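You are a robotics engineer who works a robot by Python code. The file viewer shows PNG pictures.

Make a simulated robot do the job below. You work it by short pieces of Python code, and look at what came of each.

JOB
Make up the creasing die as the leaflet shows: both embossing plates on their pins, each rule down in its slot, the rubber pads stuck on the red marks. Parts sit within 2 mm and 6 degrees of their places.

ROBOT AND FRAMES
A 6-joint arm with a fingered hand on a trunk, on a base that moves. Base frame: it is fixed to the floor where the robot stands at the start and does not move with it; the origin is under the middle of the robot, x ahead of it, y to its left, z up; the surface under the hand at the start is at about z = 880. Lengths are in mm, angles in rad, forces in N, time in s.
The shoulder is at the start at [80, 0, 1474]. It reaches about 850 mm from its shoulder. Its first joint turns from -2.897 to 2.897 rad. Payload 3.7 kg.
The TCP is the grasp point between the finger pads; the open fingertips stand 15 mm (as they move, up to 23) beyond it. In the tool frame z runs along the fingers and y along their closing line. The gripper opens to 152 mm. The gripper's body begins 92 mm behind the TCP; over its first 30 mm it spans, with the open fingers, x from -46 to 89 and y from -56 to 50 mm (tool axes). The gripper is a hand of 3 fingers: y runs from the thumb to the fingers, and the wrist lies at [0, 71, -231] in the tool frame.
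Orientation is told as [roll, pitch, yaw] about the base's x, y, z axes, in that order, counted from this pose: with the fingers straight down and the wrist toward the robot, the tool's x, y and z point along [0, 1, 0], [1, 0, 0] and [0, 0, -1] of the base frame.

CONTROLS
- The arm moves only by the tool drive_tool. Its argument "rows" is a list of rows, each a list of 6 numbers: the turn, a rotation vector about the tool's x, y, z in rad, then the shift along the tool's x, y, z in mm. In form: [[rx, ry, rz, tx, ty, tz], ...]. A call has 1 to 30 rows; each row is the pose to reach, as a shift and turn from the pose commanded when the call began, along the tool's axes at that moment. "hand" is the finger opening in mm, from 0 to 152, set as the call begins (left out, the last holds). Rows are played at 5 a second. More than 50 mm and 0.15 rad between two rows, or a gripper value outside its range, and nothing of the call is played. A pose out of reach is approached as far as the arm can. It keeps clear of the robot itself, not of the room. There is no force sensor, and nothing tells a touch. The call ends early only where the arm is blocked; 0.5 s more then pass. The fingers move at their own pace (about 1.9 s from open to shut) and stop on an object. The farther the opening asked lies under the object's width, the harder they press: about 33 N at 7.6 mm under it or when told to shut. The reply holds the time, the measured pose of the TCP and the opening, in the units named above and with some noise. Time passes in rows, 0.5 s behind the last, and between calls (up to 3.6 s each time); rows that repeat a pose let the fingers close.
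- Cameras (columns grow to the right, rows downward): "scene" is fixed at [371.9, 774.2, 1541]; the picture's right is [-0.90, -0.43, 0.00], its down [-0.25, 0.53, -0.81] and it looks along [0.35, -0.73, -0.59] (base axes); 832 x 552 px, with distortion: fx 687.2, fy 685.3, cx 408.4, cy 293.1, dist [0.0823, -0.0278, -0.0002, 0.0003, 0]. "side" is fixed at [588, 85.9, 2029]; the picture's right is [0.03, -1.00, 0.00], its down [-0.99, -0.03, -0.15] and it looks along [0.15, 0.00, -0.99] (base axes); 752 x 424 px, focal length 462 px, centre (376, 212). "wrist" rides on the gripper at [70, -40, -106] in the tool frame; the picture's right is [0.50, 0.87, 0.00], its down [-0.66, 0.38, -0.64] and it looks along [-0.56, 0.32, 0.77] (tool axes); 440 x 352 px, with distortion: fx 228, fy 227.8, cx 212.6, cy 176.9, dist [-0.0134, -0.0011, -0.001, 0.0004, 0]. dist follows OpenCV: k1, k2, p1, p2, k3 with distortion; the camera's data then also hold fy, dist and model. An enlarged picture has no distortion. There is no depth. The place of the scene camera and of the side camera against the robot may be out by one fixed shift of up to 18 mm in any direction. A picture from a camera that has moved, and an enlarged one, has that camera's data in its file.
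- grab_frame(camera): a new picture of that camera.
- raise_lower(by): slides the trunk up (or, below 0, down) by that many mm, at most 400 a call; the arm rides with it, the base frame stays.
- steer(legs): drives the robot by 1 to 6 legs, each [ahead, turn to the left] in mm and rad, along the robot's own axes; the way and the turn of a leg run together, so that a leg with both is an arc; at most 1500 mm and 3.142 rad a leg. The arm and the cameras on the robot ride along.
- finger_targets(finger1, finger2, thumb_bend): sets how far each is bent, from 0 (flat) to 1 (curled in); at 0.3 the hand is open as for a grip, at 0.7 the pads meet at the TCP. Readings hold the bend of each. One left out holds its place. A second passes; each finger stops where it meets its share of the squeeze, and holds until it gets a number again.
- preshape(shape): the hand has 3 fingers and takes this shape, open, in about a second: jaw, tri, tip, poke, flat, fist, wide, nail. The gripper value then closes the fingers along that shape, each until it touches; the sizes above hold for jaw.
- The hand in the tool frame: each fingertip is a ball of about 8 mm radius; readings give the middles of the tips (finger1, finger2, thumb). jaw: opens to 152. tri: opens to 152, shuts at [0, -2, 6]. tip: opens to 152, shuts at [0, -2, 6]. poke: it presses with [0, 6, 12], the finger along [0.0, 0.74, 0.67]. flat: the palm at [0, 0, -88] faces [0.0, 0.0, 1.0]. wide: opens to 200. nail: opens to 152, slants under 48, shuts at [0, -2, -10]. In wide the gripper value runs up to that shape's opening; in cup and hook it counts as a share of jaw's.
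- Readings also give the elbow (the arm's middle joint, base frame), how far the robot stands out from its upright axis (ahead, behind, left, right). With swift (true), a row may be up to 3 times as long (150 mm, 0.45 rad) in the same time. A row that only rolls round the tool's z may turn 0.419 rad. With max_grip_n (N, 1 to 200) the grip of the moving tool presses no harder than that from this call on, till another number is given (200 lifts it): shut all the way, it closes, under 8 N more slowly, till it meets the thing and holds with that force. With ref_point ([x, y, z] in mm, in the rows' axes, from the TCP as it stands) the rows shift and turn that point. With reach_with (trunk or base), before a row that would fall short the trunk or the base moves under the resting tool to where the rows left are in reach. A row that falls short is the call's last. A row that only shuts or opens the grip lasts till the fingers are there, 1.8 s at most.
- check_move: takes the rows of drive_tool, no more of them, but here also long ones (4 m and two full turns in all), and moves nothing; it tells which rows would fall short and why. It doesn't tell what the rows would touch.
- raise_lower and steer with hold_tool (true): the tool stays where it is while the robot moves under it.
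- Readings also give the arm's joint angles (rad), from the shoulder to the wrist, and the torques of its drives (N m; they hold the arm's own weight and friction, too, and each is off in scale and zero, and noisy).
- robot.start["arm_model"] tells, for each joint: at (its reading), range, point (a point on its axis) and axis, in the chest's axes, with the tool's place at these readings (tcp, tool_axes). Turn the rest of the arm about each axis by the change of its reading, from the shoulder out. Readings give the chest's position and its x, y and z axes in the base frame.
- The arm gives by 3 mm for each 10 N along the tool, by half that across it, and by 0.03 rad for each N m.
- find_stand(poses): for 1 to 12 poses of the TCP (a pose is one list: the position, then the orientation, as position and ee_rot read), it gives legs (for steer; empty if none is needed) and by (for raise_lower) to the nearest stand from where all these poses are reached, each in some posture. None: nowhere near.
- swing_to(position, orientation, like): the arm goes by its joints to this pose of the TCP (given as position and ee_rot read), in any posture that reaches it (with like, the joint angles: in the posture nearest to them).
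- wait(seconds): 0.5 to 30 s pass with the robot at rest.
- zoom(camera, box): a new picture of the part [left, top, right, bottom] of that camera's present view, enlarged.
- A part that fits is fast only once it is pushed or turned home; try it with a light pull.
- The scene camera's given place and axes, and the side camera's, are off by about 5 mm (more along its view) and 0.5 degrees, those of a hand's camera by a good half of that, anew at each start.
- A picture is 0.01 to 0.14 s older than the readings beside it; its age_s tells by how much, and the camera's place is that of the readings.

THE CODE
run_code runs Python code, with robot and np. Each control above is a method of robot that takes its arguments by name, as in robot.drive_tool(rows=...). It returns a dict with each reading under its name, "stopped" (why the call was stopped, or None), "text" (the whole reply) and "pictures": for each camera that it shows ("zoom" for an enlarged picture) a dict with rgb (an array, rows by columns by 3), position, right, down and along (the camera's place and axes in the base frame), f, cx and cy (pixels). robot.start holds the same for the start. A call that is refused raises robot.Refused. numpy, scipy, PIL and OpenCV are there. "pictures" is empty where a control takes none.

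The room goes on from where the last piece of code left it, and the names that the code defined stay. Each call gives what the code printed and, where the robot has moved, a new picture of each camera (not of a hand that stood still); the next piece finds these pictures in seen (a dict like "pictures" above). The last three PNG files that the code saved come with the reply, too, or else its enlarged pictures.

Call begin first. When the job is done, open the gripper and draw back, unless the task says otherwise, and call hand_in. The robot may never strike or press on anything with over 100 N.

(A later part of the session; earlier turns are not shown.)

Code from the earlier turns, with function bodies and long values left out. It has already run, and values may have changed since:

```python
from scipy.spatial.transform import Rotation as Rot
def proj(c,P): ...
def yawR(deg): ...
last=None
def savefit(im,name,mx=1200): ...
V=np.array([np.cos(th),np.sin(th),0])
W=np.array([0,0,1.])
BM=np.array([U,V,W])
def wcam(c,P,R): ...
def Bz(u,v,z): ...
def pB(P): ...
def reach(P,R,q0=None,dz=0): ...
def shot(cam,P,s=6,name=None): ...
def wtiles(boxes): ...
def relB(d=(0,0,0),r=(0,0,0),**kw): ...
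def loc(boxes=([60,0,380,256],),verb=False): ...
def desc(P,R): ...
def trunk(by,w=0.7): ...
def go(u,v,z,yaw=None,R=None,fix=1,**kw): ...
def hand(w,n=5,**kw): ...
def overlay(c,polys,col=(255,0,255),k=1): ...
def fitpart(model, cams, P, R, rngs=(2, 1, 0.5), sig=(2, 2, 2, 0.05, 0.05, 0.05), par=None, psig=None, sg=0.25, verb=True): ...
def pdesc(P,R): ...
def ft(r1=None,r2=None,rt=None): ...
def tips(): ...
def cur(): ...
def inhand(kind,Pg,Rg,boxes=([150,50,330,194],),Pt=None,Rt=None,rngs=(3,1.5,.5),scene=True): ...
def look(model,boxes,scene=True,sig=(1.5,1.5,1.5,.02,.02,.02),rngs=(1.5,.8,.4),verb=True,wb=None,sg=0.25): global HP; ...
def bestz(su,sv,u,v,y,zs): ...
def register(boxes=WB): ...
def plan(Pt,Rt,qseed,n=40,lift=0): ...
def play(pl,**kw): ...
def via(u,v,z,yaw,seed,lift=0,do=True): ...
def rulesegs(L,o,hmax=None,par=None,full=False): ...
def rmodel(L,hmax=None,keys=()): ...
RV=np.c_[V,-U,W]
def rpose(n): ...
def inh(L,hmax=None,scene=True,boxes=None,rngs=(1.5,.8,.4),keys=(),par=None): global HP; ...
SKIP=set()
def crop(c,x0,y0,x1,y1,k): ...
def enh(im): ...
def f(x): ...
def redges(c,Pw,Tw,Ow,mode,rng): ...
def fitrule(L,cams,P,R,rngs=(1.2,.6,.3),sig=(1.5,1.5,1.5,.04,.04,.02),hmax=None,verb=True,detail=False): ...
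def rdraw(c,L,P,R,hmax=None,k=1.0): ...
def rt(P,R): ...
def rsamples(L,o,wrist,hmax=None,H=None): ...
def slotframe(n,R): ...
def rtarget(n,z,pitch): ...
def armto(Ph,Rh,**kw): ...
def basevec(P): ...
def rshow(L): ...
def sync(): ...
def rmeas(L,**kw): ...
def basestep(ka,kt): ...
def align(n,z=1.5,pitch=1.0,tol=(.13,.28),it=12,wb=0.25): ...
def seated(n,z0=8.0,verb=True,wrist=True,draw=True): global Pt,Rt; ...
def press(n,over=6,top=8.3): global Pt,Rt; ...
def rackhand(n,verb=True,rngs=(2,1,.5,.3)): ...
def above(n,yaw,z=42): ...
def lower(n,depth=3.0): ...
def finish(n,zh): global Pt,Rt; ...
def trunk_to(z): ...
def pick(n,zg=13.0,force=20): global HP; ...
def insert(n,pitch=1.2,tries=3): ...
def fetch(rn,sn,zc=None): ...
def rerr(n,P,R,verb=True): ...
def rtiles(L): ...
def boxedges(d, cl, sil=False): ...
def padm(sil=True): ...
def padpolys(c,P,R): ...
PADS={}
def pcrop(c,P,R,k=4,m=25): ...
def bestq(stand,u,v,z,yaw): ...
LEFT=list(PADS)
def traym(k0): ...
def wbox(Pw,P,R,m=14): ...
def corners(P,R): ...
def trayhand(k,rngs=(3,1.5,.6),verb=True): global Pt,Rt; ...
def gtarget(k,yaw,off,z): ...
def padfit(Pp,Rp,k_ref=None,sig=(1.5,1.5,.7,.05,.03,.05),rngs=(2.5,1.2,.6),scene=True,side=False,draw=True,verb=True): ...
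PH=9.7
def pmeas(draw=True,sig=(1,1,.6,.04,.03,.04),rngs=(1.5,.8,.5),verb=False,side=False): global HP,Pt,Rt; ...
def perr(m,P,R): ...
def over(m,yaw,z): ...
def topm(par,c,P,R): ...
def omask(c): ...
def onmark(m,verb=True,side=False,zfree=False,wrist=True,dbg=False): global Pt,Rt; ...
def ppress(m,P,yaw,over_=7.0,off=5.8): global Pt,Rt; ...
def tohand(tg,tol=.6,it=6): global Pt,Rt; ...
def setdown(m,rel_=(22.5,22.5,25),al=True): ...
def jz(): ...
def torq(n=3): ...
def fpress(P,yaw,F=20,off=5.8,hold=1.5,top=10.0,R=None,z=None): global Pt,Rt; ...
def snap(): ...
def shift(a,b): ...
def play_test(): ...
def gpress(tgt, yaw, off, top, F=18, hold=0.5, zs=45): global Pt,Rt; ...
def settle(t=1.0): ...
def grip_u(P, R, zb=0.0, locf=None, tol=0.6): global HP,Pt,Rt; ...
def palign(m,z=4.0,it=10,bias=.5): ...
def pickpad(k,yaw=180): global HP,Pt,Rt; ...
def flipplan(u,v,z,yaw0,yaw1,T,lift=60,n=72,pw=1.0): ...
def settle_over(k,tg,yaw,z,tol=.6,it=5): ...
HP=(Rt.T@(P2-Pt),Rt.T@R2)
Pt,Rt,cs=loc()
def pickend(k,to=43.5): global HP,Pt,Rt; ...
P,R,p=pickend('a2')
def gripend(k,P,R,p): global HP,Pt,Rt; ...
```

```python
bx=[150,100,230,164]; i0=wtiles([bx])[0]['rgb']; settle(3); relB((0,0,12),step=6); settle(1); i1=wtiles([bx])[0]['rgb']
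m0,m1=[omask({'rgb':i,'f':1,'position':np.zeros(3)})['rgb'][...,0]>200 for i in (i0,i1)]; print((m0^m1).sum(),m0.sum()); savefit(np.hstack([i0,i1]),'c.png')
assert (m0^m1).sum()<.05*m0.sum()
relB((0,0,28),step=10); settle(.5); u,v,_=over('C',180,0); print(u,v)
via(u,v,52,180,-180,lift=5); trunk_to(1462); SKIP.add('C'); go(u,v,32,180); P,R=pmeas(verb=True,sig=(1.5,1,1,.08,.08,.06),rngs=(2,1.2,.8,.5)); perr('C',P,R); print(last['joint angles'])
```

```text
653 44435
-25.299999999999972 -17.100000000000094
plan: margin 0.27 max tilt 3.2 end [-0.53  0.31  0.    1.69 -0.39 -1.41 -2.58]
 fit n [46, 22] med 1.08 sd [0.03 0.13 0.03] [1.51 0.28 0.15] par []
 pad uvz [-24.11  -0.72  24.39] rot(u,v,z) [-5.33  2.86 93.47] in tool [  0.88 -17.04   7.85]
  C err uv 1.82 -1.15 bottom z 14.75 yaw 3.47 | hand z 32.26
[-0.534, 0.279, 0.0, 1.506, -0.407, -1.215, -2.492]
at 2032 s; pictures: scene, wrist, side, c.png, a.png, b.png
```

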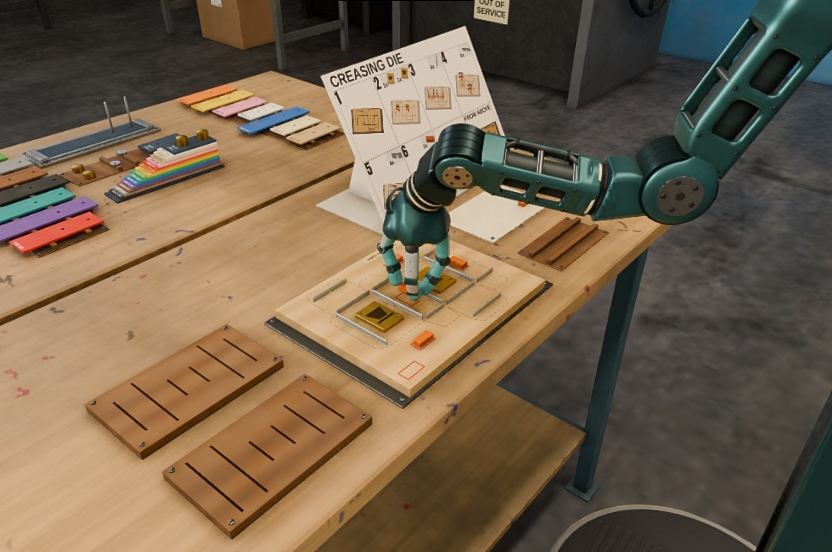

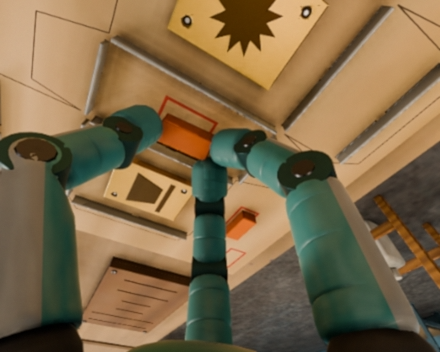

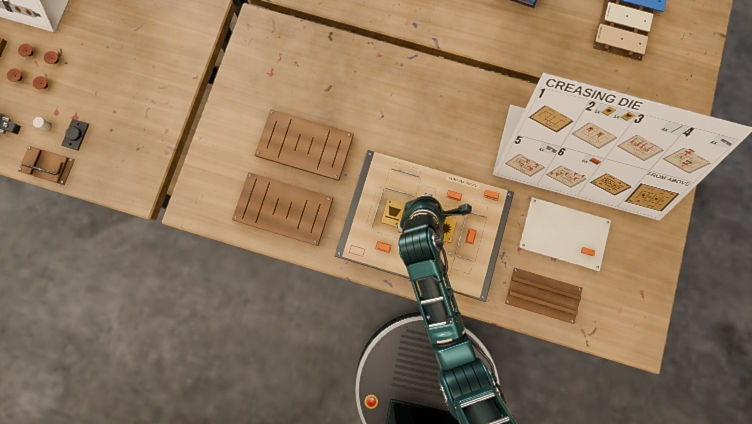

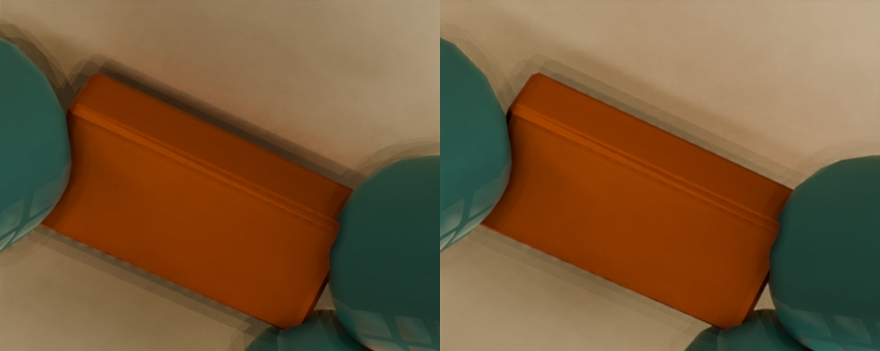

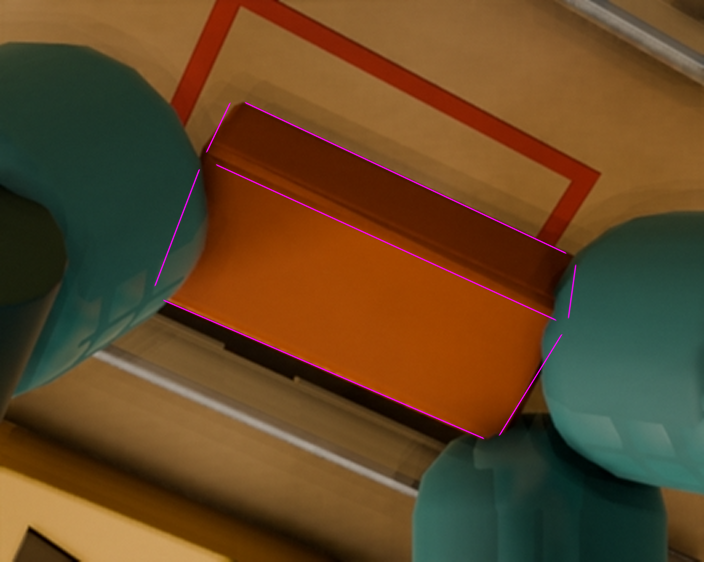

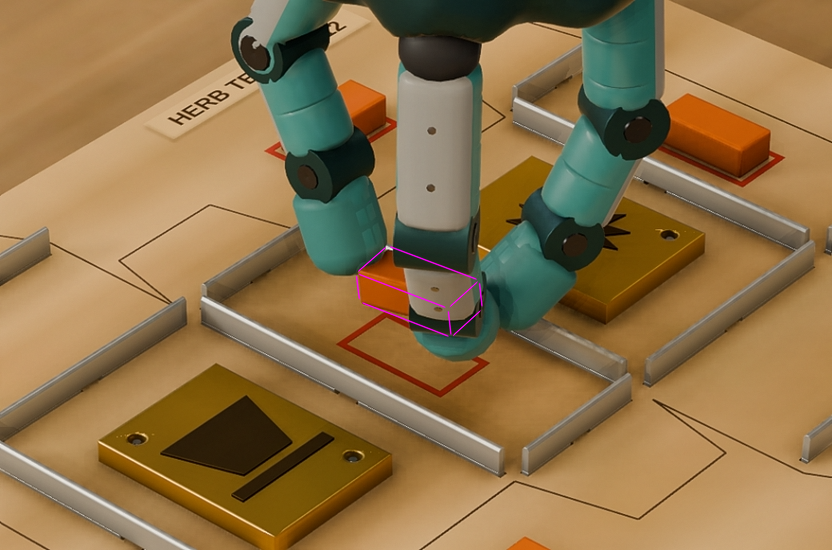

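```python
def pmeas2(multi=False,draw=True,verb=False):
    global Pt,Rt,HP
    Pt,Rt,cs=loc(); sync(); Pp,Rp=Pt+Rt@HP[0],Rt@HP[1]
    cams=[wcam(wtiles([wbox(corners(Pp,Rp),Pt,Rt)])[0],Pt,Rt),shot('scene',Pp)]
    starts=[(0,0)]+([(a,b) for a in (-8,0,8,14) for b in (-3,0,3)] if multi else []); o=[]
    for a,b in starts:
        R_=Rp@Rot.from_rotvec(np.radians([a,b,0])).as_matrix()
        P,R,par,Es=fitpart(padm(False),cams,Pp,R_,rngs=(1.5,.8,.5,.4) if multi else (.6,.4),sig=(1.5,1,1,.1,.1,.06),verb=False)
        g=0
        for c,E in zip(cams,Es):
            if len(E): S=padm(False)([],c,Pp,R_); r=((proj(c,P+S[E[:,0].astype(int),:3]@R.T)-E[:,1:3])*E[:,3:5]).sum(1)/E[:,5]; g+=(np.abs(r)<.2).sum()
        o.append((g,P,R))
        if verb: print(a,b,g,pdesc(P,R))
    g,P,R=max(o,key=lambda a:a[0]); HP=(Rt.T@(P-Pt),Rt.T@R); print(' pad',pdesc(P,R),'in tool',np.round(HP[0],2),g)
    if draw: savefit(overlay(cams[0],padpolys(cams[0],P,R),k=1.6),'a.png'); savefit(overlay(cams[1],padpolys(cams[1],P,R),k=2.5)[440:940,640:1440],'b.png')
    return P,R
P,R=pmeas2(True,verb=True); perr('C',P,R)
```

```text
0 0 70 uvz [-23.49  -0.67  24.47] rot(u,v,z) [ 1.15  4.09 93.43]
-8 -3 68 uvz [-23.51  -0.67  24.42] rot(u,v,z) [ 1.21  3.31 93.06]
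-8 0 69 uvz [-23.52  -0.71  24.42] rot(u,v,z) [ 1.02  3.82 93.41]
-8 3 73 uvz [-23.52  -0.69  24.41] rot(u,v,z) [ 1.12  4.01 93.4 ]
0 -3 68 uvz [-23.54  -0.7   24.36] rot(u,v,z) [ 1.32  3.08 92.87]
0 0 70 uvz [-23.49  -0.67  24.47] rot(u,v,z) [ 1.15  4.09 93.43]
0 3 69 uvz [-23.5   -0.71  24.44] rot(u,v,z) [ 1.17  3.6  93.18]
8 -3 71 uvz [-23.6   -0.8   24.27] rot(u,v,z) [ 1.35  1.89 92.23]
8 0 71 uvz [-23.48  -0.67  24.48] rot(u,v,z) [ 1.18  3.98 93.37]
8 3 72 uvz [-23.5   -0.69  24.44] rot(u,v,z) [ 1.25  3.93 93.32]
14 -3 70 uvz [-23.62  -0.81  24.23] rot(u,v,z) [ 1.4   1.74 92.14]
14 0 72 uvz [-23.5   -0.69  24.44] rot(u,v,z) [ 1.25  3.92 93.32]
14 3 73 uvz [-23.5   -0.69  24.44] rot(u,v,z) [ 1.25  3.93 93.32]
 pad uvz [-23.52  -0.69  24.41] rot(u,v,z) [ 1.12  4.01 93.4 ] in tool [  1.47 -17.08   7.83] 73
  C err uv 1.33 -1.38 bottom z 14.74 yaw 3.40 | hand z 32.27
at 2032 s; pictures: a.png, b.png
```

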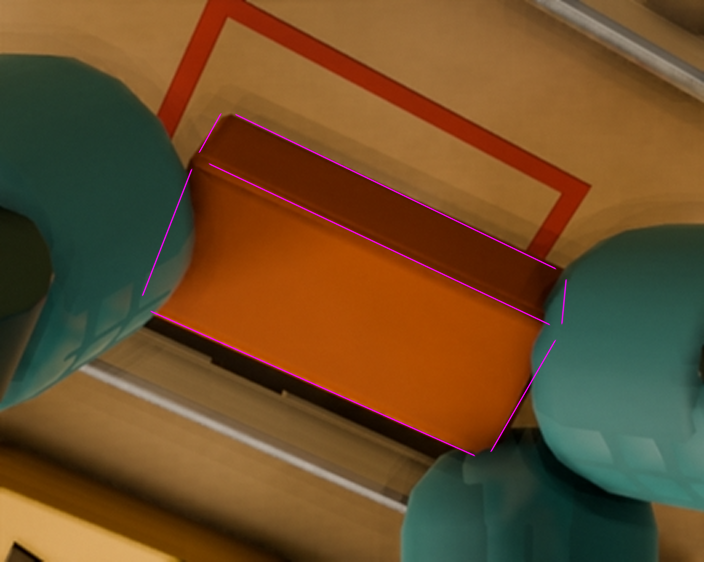

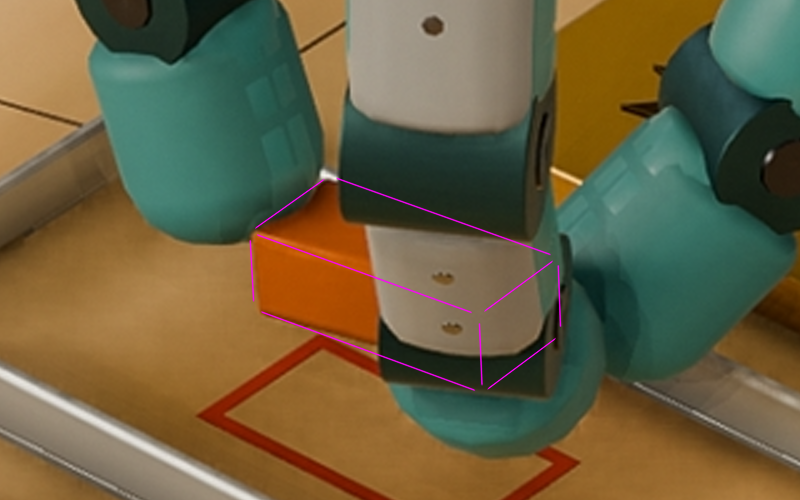

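```python
def palign2(m,z=4.5,it=10,bias=.2,ayaw=0):
    for i in range(it):
        P,R=pmeas2(); e,a=perr(m,P,R); a-=ayaw; e[:2]-=bias*(BM@Rt[:,1])[:2]
        if np.hypot(*e[:2])<(.45 if i<3 else .6 if i<6 else .8) and abs(a)<1.3 and 2<e[2]<z+2.5: return True
        if i==it-1: break
        dz=z-e[2]; r=np.radians(-a) if abs(a)>1.0 else 0; arm=(P-PH*R[:,2]-Pt)@BM.T; sw=np.cross([0,0,r],arm)
        relB((-e[0]-sw[0],-e[1]-sw[1],dz if abs(dz)>1 else 0),(0,0,r),step=6); settle(.9)
    return False
assert palign2('C',z=5.5,ayaw=.8)
P,R=Pt+Rt@HP[0],Rt@HP[1]; e,a=perr('C',P,R); z0=pB(Pt)[2]; print(desc(Pt,Rt))
by=max(-e[2],15.4-z0); trunk(by); P,R=pmeas2(); perr('C',P,R); print('short by %.2f'%(pB(Pt)[2]-z0-by))
print(ft(12.5,10.5,42.5)); Pt,Rt,cs=loc(); print(desc(Pt,Rt)); shot('scene',P,name='c.png'); P,R=onmark('C')
```

```text
pad uvz [-23.46  -0.65  24.49] rot(u,v,z) [ 1.26  4.37 93.56] in tool [  1.53 -17.12   7.74] 68
  C err uv 1.37 -1.40 bottom z 14.82 yaw 3.56 | hand z 32.26
 pad uvz [-24.15   0.13  15.51] rot(u,v,z) [ 0.63  4.19 90.85] in tool [  1.74 -17.1    7.4 ] 74
  C err uv 0.76 -0.58 bottom z 5.83 yaw 0.85 | hand z 22.88
 pad uvz [-25.63   0.22  15.41] rot(u,v,z) [ 0.76  3.98 90.71] in tool [  1.74 -17.08   7.4 ] 72
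  C err uv -0.75 -0.45 bottom z 5.73 yaw 0.71 | hand z 22.78
 pad uvz [-24.92   0.93  15.35] rot(u,v,z) [ 0.71  4.07 90.78] in tool [  1.76 -17.08   7.36] 73
  C err uv -0.03 0.24 bottom z 5.67 yaw 0.78 | hand z 22.68
  C err uv -0.03 0.24 bottom z 5.67 yaw 0.78 | hand z 22.68
uvz [-27.51 -16.06  22.68] yaw 177.31 tilt [0.2  0.06]
 pad uvz [-24.62   0.46  10.46] rot(u,v,z) [-0.18  4.03 94.11] in tool [  2.28 -16.64   7.29] 65
  C err uv 0.46 -0.22 bottom z 0.78 yaw 4.11 | hand z 17.68
short by 0.68
[(13.5, 6.1), (13.4, 5.6), (43.9, 5.5)]
uvz [-27.63 -16.1   17.01] yaw 177.30 tilt [0.2  0.09]
 fit n [54, 13] med 0.5 sd [0.02 0.02 0.03] [0.02 0.02 0.09] par []
 pad uvz [-23.87   0.33   9.85] rot(u,v,z) [ 0.    0.   97.22]
  C err uv 1.13 0.33 bottom z 0.15 yaw 7.22 | hand z 17.02
at 2040 s; pictures: scene, wrist, side, c.png, a.png, b.png
```

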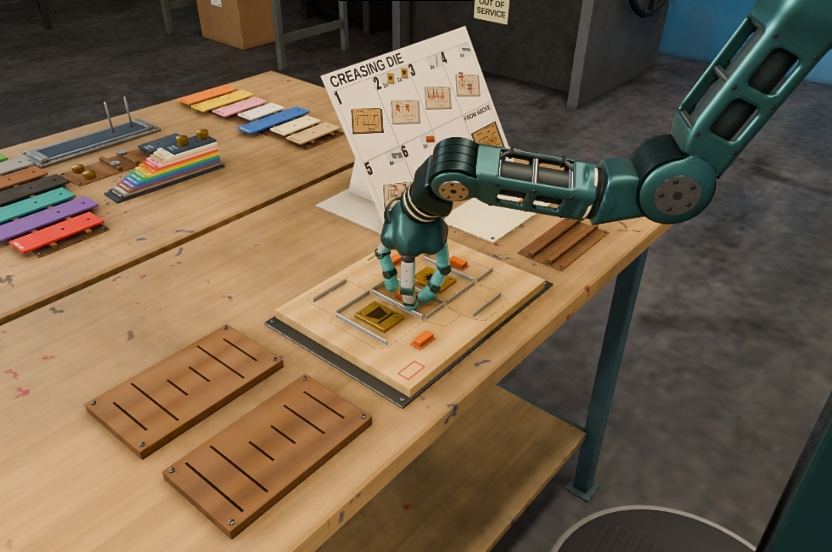

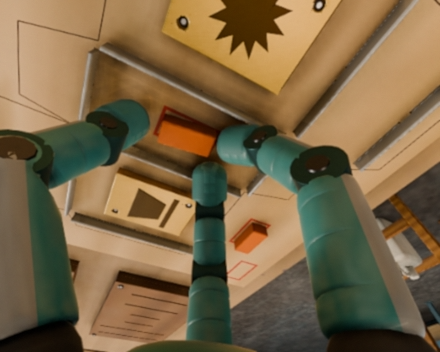

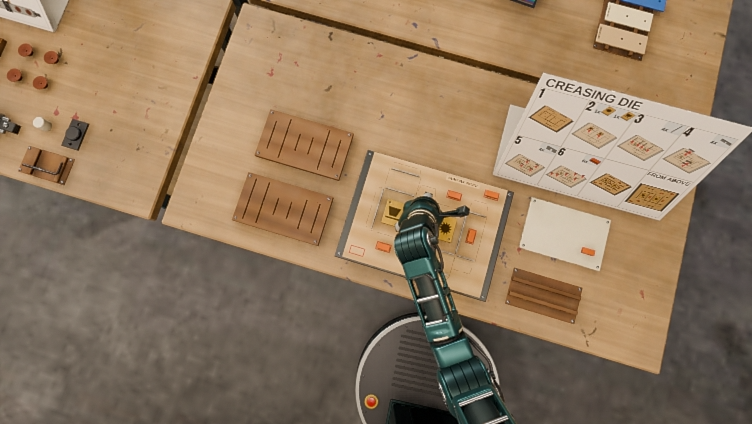

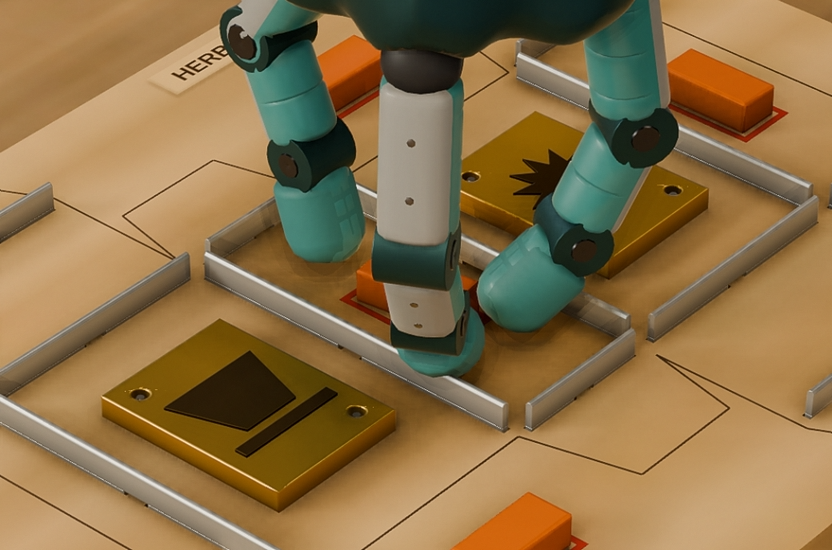

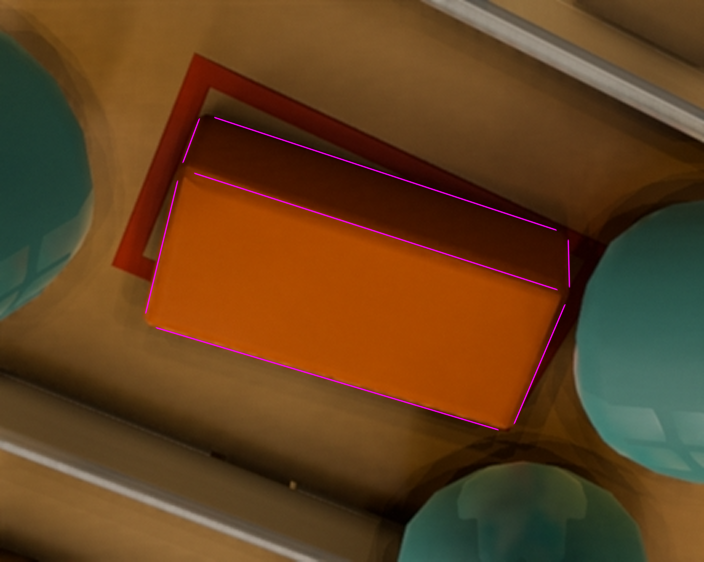

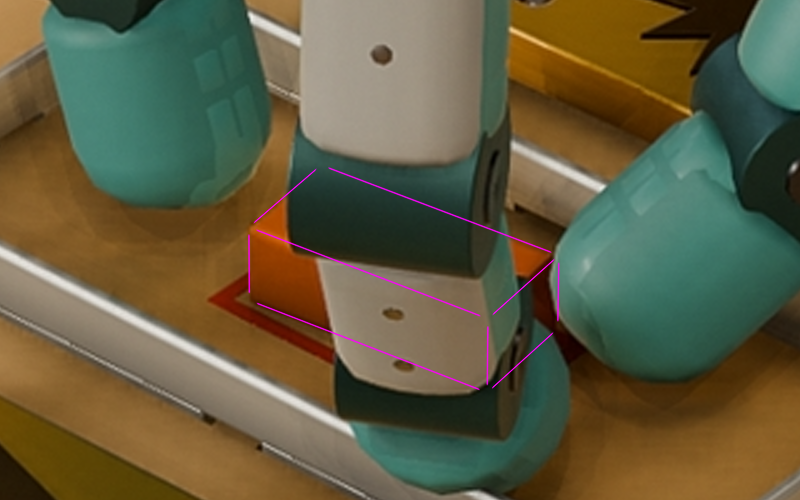

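```python
trunk(13); P,R=onmark('C'); e,a=perr('C',P,R); yaw=180+a; tg=pB(P+17.1*yawR(yaw)[:,1]); tg[2]=30; print(tg,yaw)
go(tg[0],tg[1],30,yaw,fix=0); print(ft(14,14,44)); print(tohand(tg,.5,8),desc(Pt,Rt))
trunk(16.0-pB(Pt)[2]); P,R=onmark('C'); p=Rt.T@(P-Pt); print(desc(Pt,Rt),p)
```

```text
fit n [54, 18] med 0.33 sd [0.01 0.02 0.03] [0.02 0.02 0.1 ] par []
 pad uvz [-24.11   0.28   9.49] rot(u,v,z) [ 0.    0.   97.28]
  C err uv 0.89 0.28 bottom z -0.21 yaw 7.28 | hand z 30.11
  C err uv 0.89 0.28 bottom z -0.21 yaw 7.28 | hand z 30.11
[-21.9404 -16.6812  30.    ] 187.28251844178143
[(15.8, 5.7), (15.9, 5.9), (43.9, 5.5)]
True uvz [-22.35 -16.93  30.19] yaw -172.63 tilt [ 0.11 -0.05]
 fit n [54, 33] med 0.74 sd [0.02 0.02 0.02] [0.02 0.02 0.1 ] par []
 pad uvz [-23.86   0.21   9.77] rot(u,v,z) [ 0.    0.   97.12]
  C err uv 1.14 0.21 bottom z 0.07 yaw 7.12 | hand z 16.72
uvz [-22.02 -17.49  16.72] yaw -172.61 tilt [ 0.12 -0.1 ] [  0.4458 -17.8077   6.9213]
at 2046 s; pictures: scene, wrist, side, a.png, b.png
```

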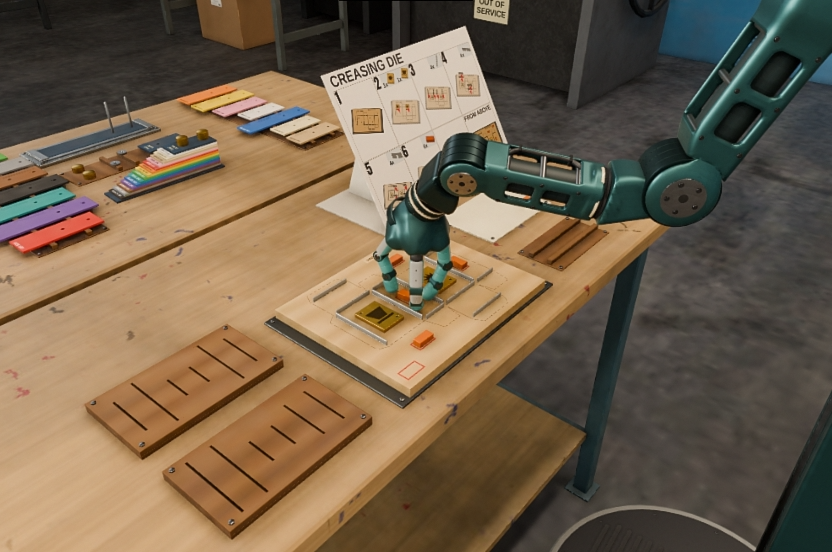

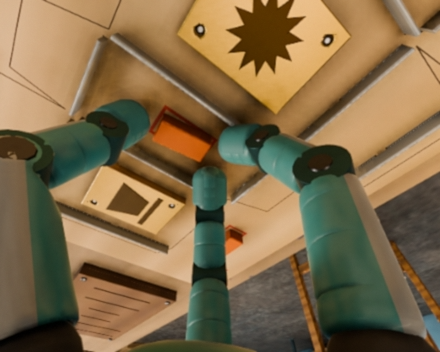

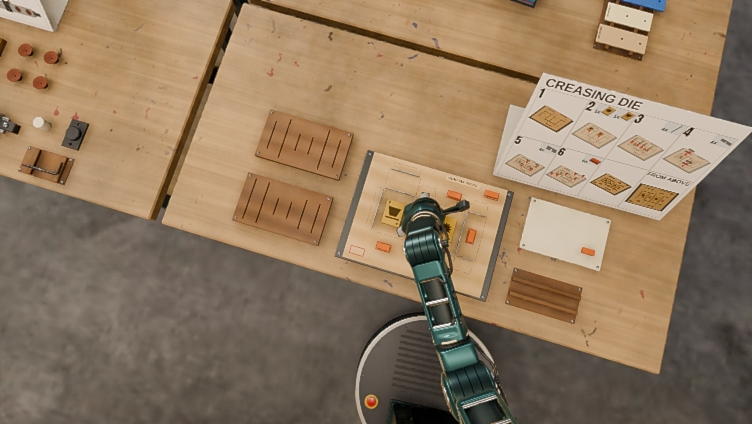

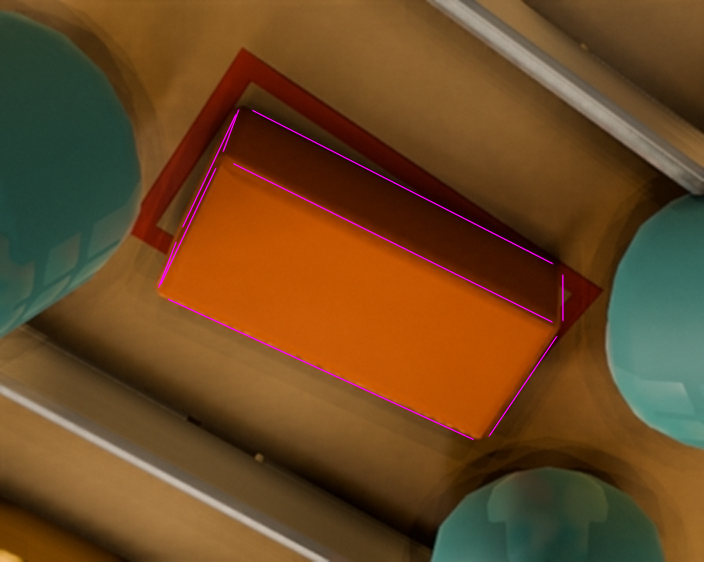

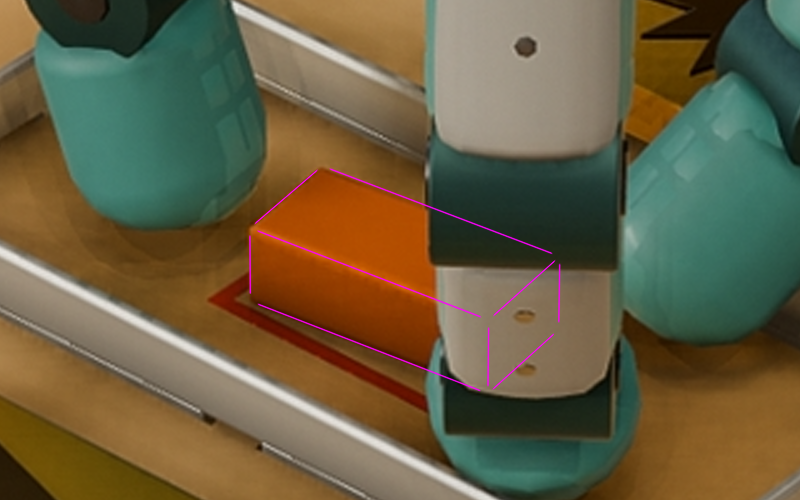

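```python
print(ft(11.5,11.5,42)); P,R=onmark('C'); p=Rt.T@(P-Pt); print(desc(Pt,Rt),p)
print(ft(9.3,9.3,39.3)); print(ft(None,None,36.0)); HP=(np.array([p[0]*.5,-16.9,p[2]+.3]),Rt.T@R)
trunk(5); print(tips()); P,R=pmeas2(True); perr('C',P,R)
```

```text
[(11.5, 6.5), (13.0, 5.9), (43.1, 6.5)]
 fit n [54, 30] med 0.72 sd [0.02 0.02 0.02] [0.02 0.02 0.1 ] par []
 pad uvz [-23.92   0.37   9.72] rot(u,v,z) [ 0.   -0.   97.01]
  C err uv 1.08 0.37 bottom z 0.02 yaw 7.01 | hand z 16.65
uvz [-21.93 -17.52  16.65] yaw -172.61 tilt [ 0.11 -0.11] [  0.316  -18.0128   6.8929]
[(10.6, 6.1), (10.6, 5.9), (40.7, 6.2)]
[(12.0, 6.6), (10.7, 6.3), (37.5, 6.2)]
[(8.4, 5.6), (10.7, 6.3), (39.1, 7.2)]
 pad uvz [-25.35  -1.5   14.7 ] rot(u,v,z) [-42.45   1.74  96.79] in tool [ -1.25 -16.31   6.17] 60
  C err uv 6.18 -0.94 bottom z 7.55 yaw 6.79 | hand z 20.91
at 2052 s; pictures: scene, wrist, side, a.png, b.png
```

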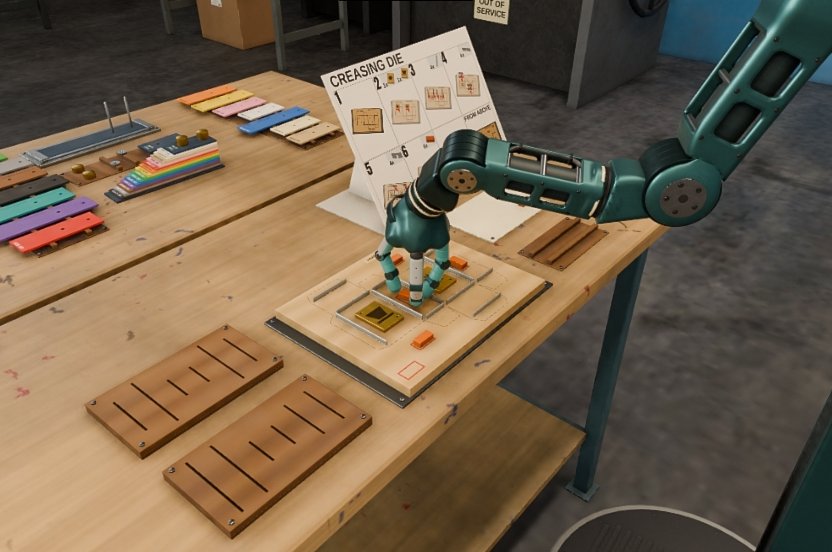

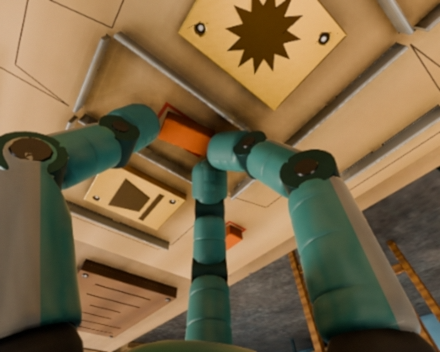

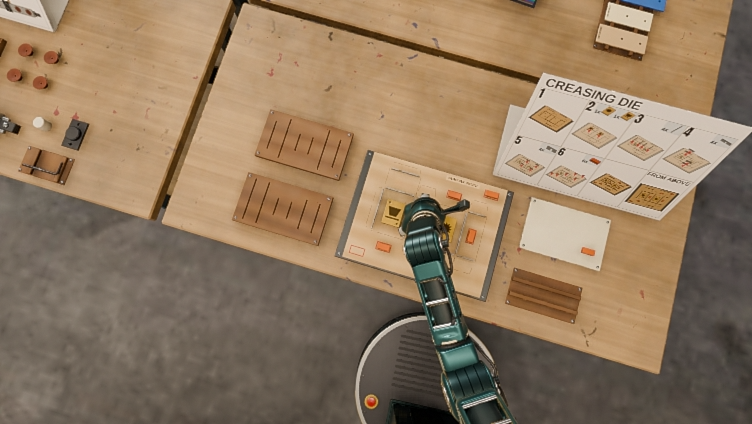

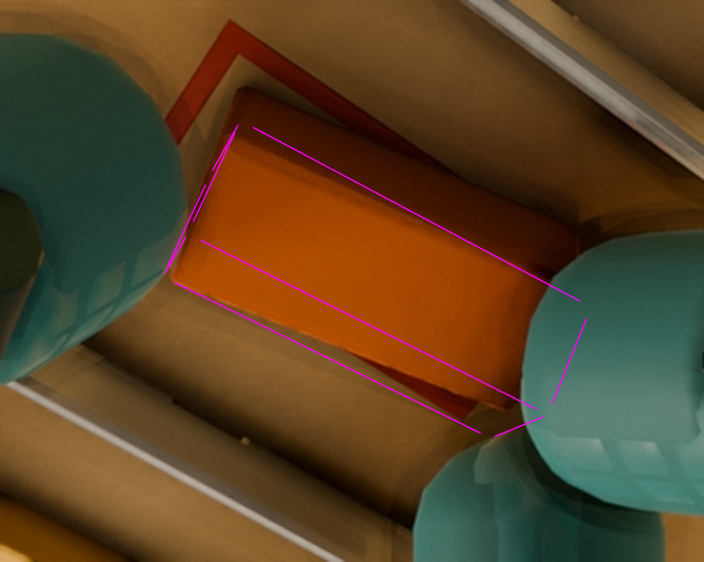

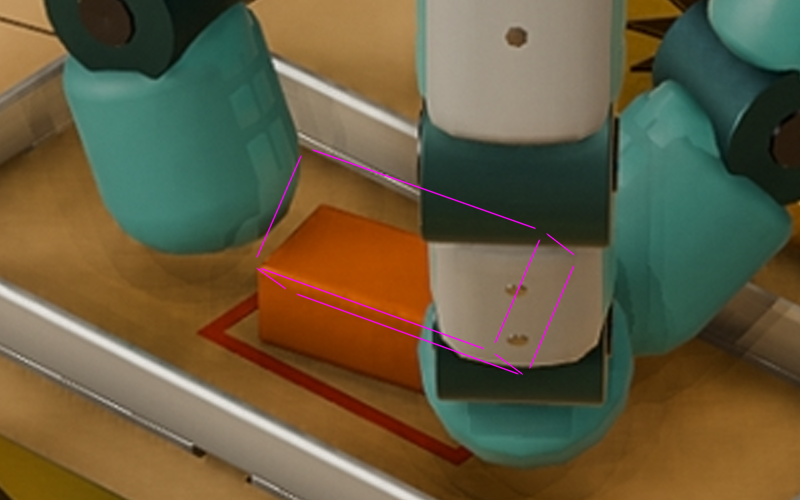

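```python
print(ft(14,14,44)); trunk(11); Pt,Rt,cs=loc(); sync()
def padflat(P0,R0,draw=True):
    cams=[wcam(wtiles([wbox(corners(P0,R0),Pt,Rt,m=20)])[0],Pt,Rt),shot('scene',P0)]; mc=[omask(c) for c in cams]
    P,R,par,Es=fitpart(topm,mc,P0,R0,rngs=(3,2,1,.5),sig=(2.5,2.5,.02,.0003,.0003,.15)); print(' pad',pdesc(P,R))
    if draw: savefit(overlay(cams[0],padpolys(cams[0],P,R),k=1.6),'a.png'); savefit(overlay(cams[1],padpolys(cams[1],P,R),k=2.5)[440:940,640:1440],'b.png')
    return P,R
P,R=padflat(Bz(-22,-1,9.5),Rot.from_rotvec(W*np.radians(10)).as_matrix()@RV); perr('C',P,R)
```

```text
[(16.6, 6.2), (15.8, 5.9), (44.1, 5.8)]
 fit n [54, 33] med 0.73 sd [0.02 0.02 0.02] [0.02 0.02 0.1 ] par []
 pad uvz [-22.7   -1.14   9.69] rot(u,v,z) [ -0.    -0.   101.07]
  C err uv 2.30 -1.14 bottom z -0.01 yaw 11.07 | hand z 32.08
at 2055 s; pictures: scene, wrist, side, a.png, b.png
```

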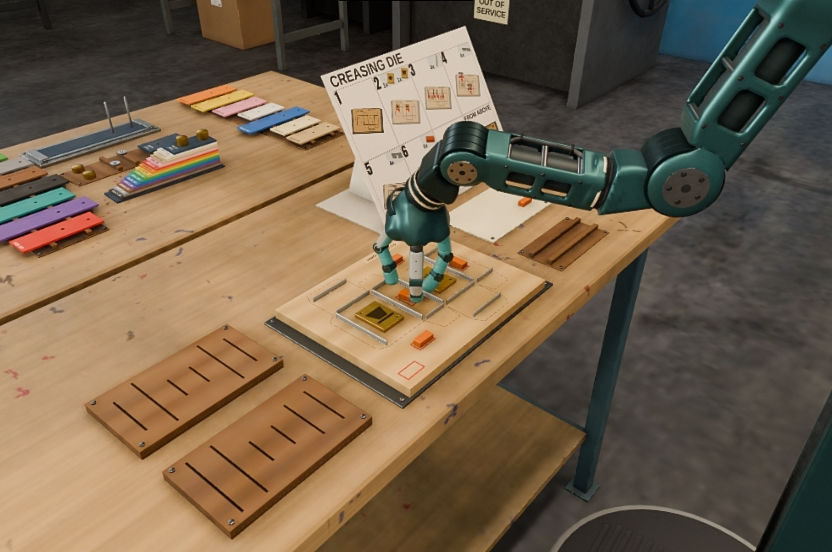

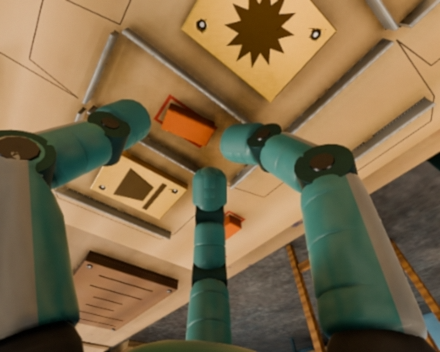

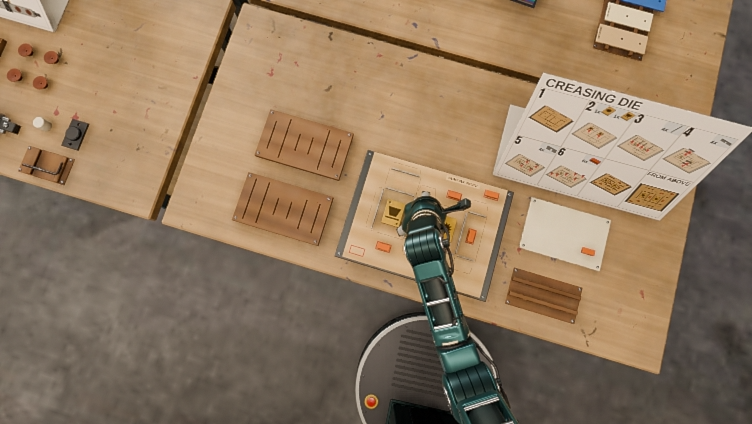

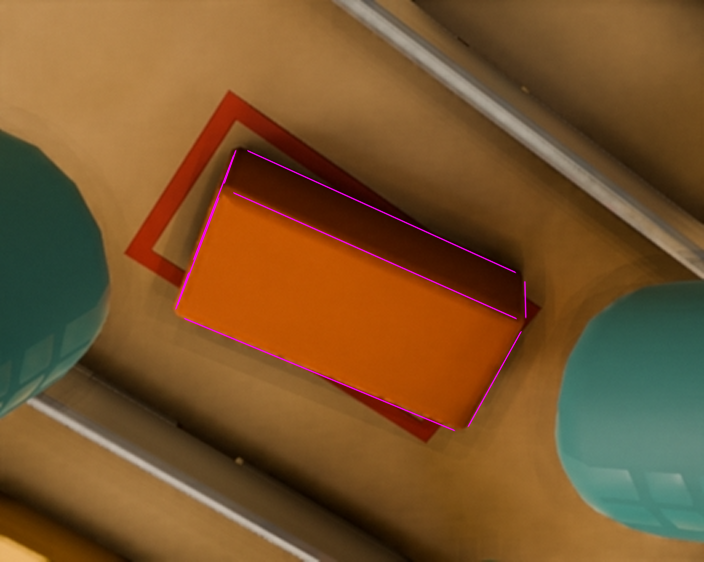

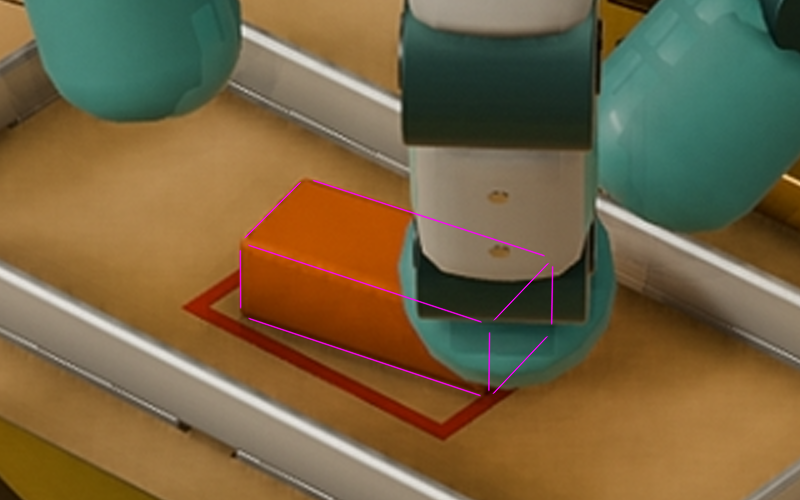

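```python
PC,RC=P,R; e,a=perr('C',P,R); yaw=120+a; ax=RC[:,0]*np.sign(RC[:,0]@V); tg=pB(PC+17.1*ax); tg[2]=30; print(tg,yaw,reach(Bz(*tg),yawR(yaw)))
relB((0,0,10)); settle(.5); hand(12,n=5,max_grip_n=10); go(tg[0],tg[1],40,yaw,fix=0); print(ft(43,12.3,13)); print(tohand(tg,.45,10),desc(Pt,Rt))
trunk(19.0-pB(Pt)[2]); Pt,Rt,cs=loc(); P,R=padflat(PC,RC); print(desc(Pt,Rt),R.T@(Pt-P),tips())
```

```text
C err uv 2.30 -1.14 bottom z -0.01 yaw 11.07 | hand z 32.08
[-25.981   15.6461  30.    ] 131.0694020835208 (array([-0.5568,  0.5482,  0.    ,  1.0161, -0.6968, -1.5168, -1.6251]), True, np.float64(0.49))
[(35.7, 5.9), (13.6, 6.5), (13.8, 7.2)]
False uvz [-26.25  16.29  30.  ] yaw 131.23 tilt [-0.1  0.1]
 fit n [54, 54] med 0.43 sd [0.02 0.01 0.02] [0.02 0.02 0.09] par []
 pad uvz [-22.51  -0.88   9.83] rot(u,v,z) [ -0.     0.   101.05]
uvz [-25.54  15.39  18.76] yaw 131.25 tilt [-0.16  0.05] [16.5486 -0.1474  8.9305] [(43.6, 5.9), (13.6, 6.5), (13.8, 7.2)]
at 2078 s; pictures: scene, wrist, side, a.png, b.png
```

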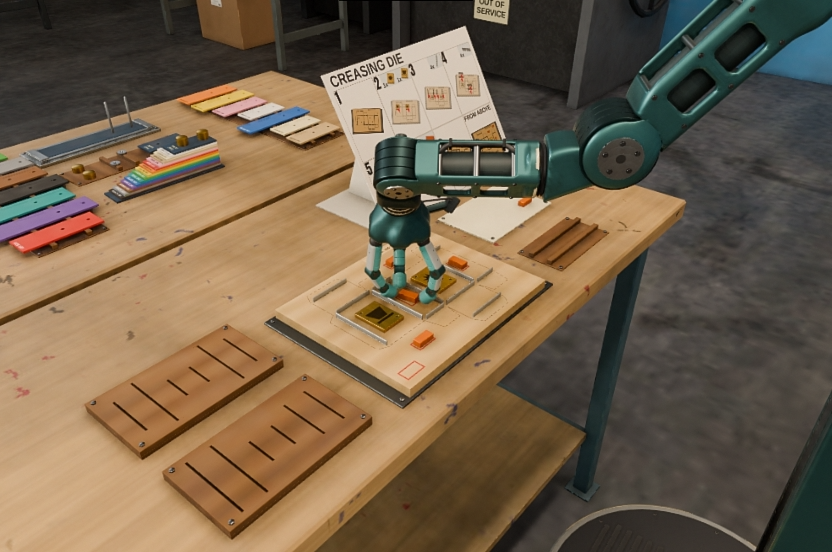

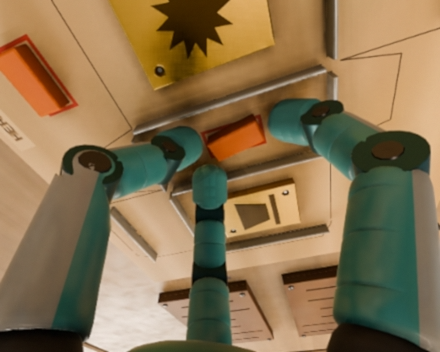

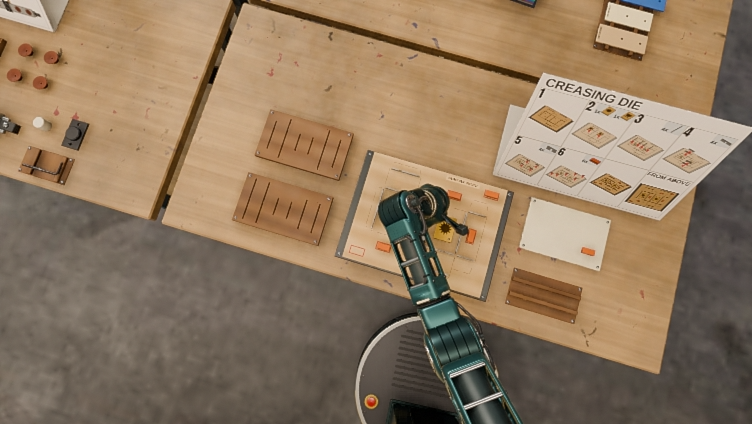

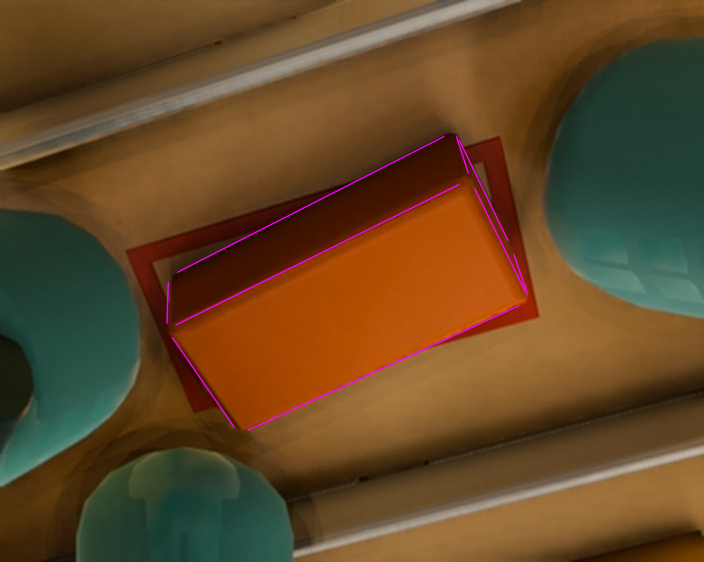

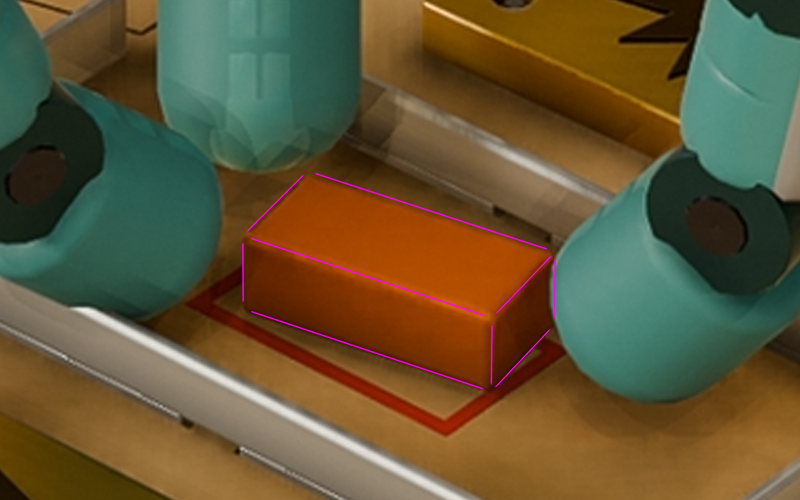

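```python
print(ft(None,11.3,12.0)); z0=pB(Pt)[2]; trunk(15.5-z0); Pt,Rt,cs=loc(); P,R=padflat(P,R,draw=False); print(desc(Pt,Rt),R.T@(Pt-P),tips())
print(ft(39.5,10.3,11)); print(ft(37.5,9.3,10)); print(ft(35.8,None,None)); Pt,Rt,cs=loc(); HP=(Rt.T@(P-Pt),Rt.T@R); P,R=pmeas2(); perr('C',P,R); print(desc(Pt,Rt))
```

```text
[(43.6, 5.9), (11.0, 5.8), (13.8, 7.2)]
 fit n [53, 44] med 0.72 sd [0.02 0.01 0.02] [0.02 0.02 0.1 ] par []
 pad uvz [-22.35  -1.18   9.88] rot(u,v,z) [ -0.    -0.   101.33]
uvz [-25.56  15.24  15.74] yaw 131.24 tilt [-0.12  0.07] [16.7303 -0.0764  5.8588] [(43.6, 5.9), (11.0, 5.8), (13.8, 7.2)]
[(40.1, 5.5), (11.0, 5.8), (12.3, 7.6)]
[(38.0, 6.4), (9.8, 6.9), (12.3, 7.6)]
[(36.5, 6.6), (11.7, 6.3), (12.3, 6.0)]
 pad uvz [-22.61  -0.57   9.55] rot(u,v,z) [ -1.5    0.28 102.4 ] in tool [13.84  8.01  6.44] 100
  C err uv 2.65 -0.56 bottom z -0.14 yaw 12.40 | hand z 16.03
uvz [-25.69  15.11  16.03] yaw 131.23 tilt [-0.12  0.09]
at 2085 s; pictures: scene, wrist, side, a.png, b.png
```

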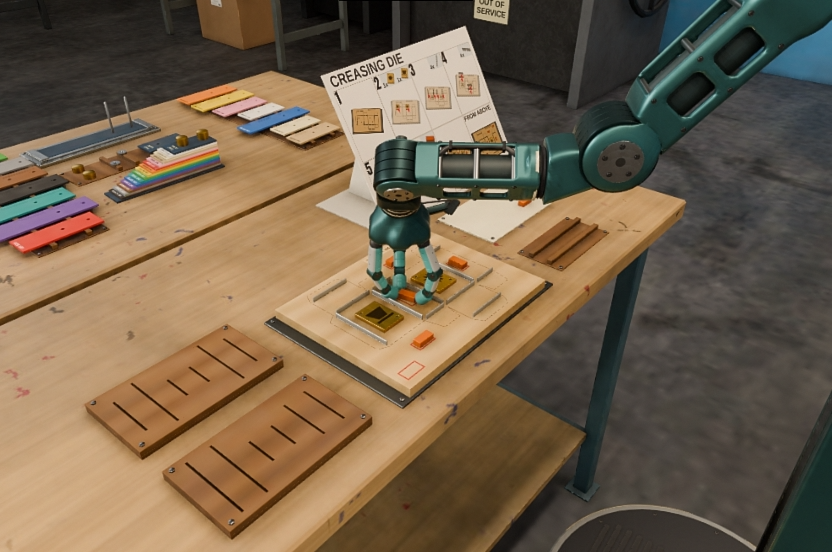

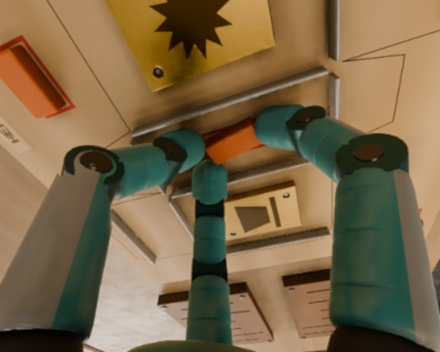

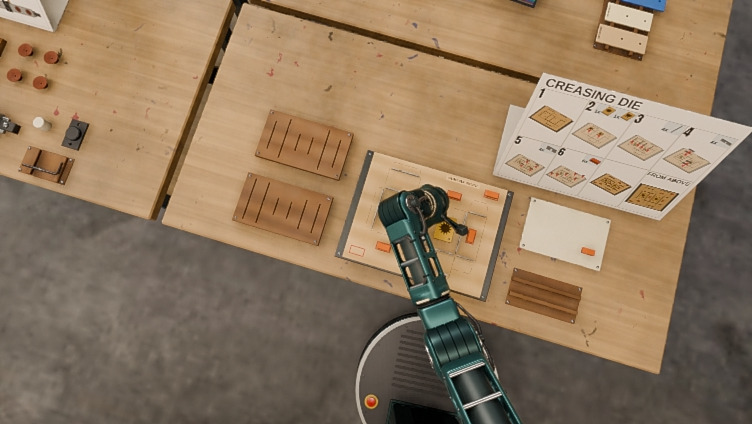

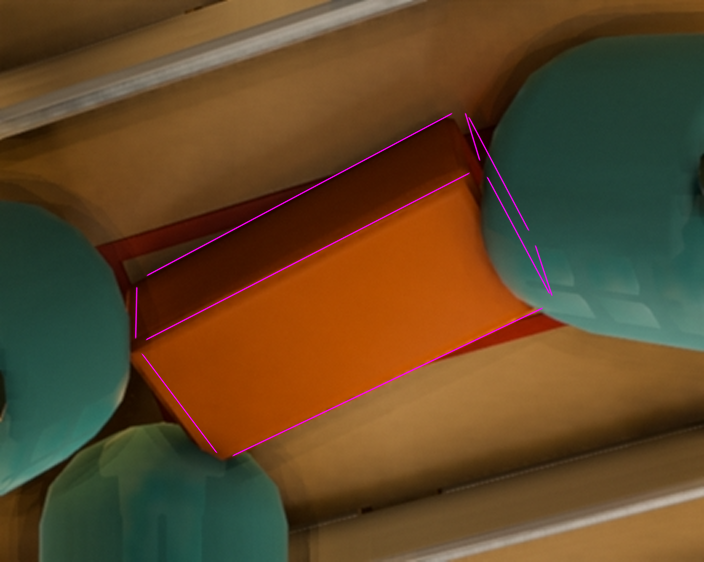

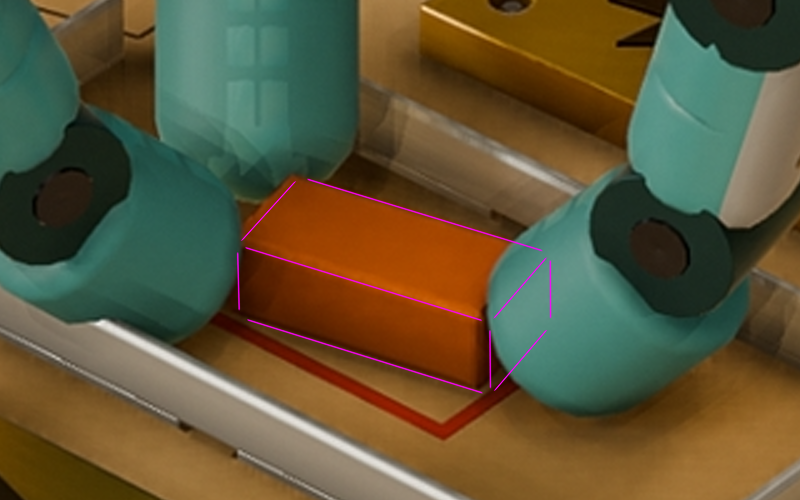

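```python
trunk(4.3); print(tips()); HP=(HP[0]-0.8*np.array([.866,.5,0]),HP[1]); P,R=pmeas2(True); perr('C',P,R); print(desc(Pt,Rt))
```

```text
[(38.1, 5.4), (10.1, 6.1), (12.3, 6.0)]
 pad uvz [-21.93  -0.36  15.  ] rot(u,v,z) [-1.5  -0.35 99.33] in tool [14.23  7.38  5.03] 97
  C err uv 3.31 -0.27 bottom z 5.30 yaw 9.33 | hand z 20.07
uvz [-25.75  15.19  20.07] yaw 131.23 tilt [-0.13  0.1 ]
at 2087 s; pictures: scene, wrist, side, a.png, b.png
```

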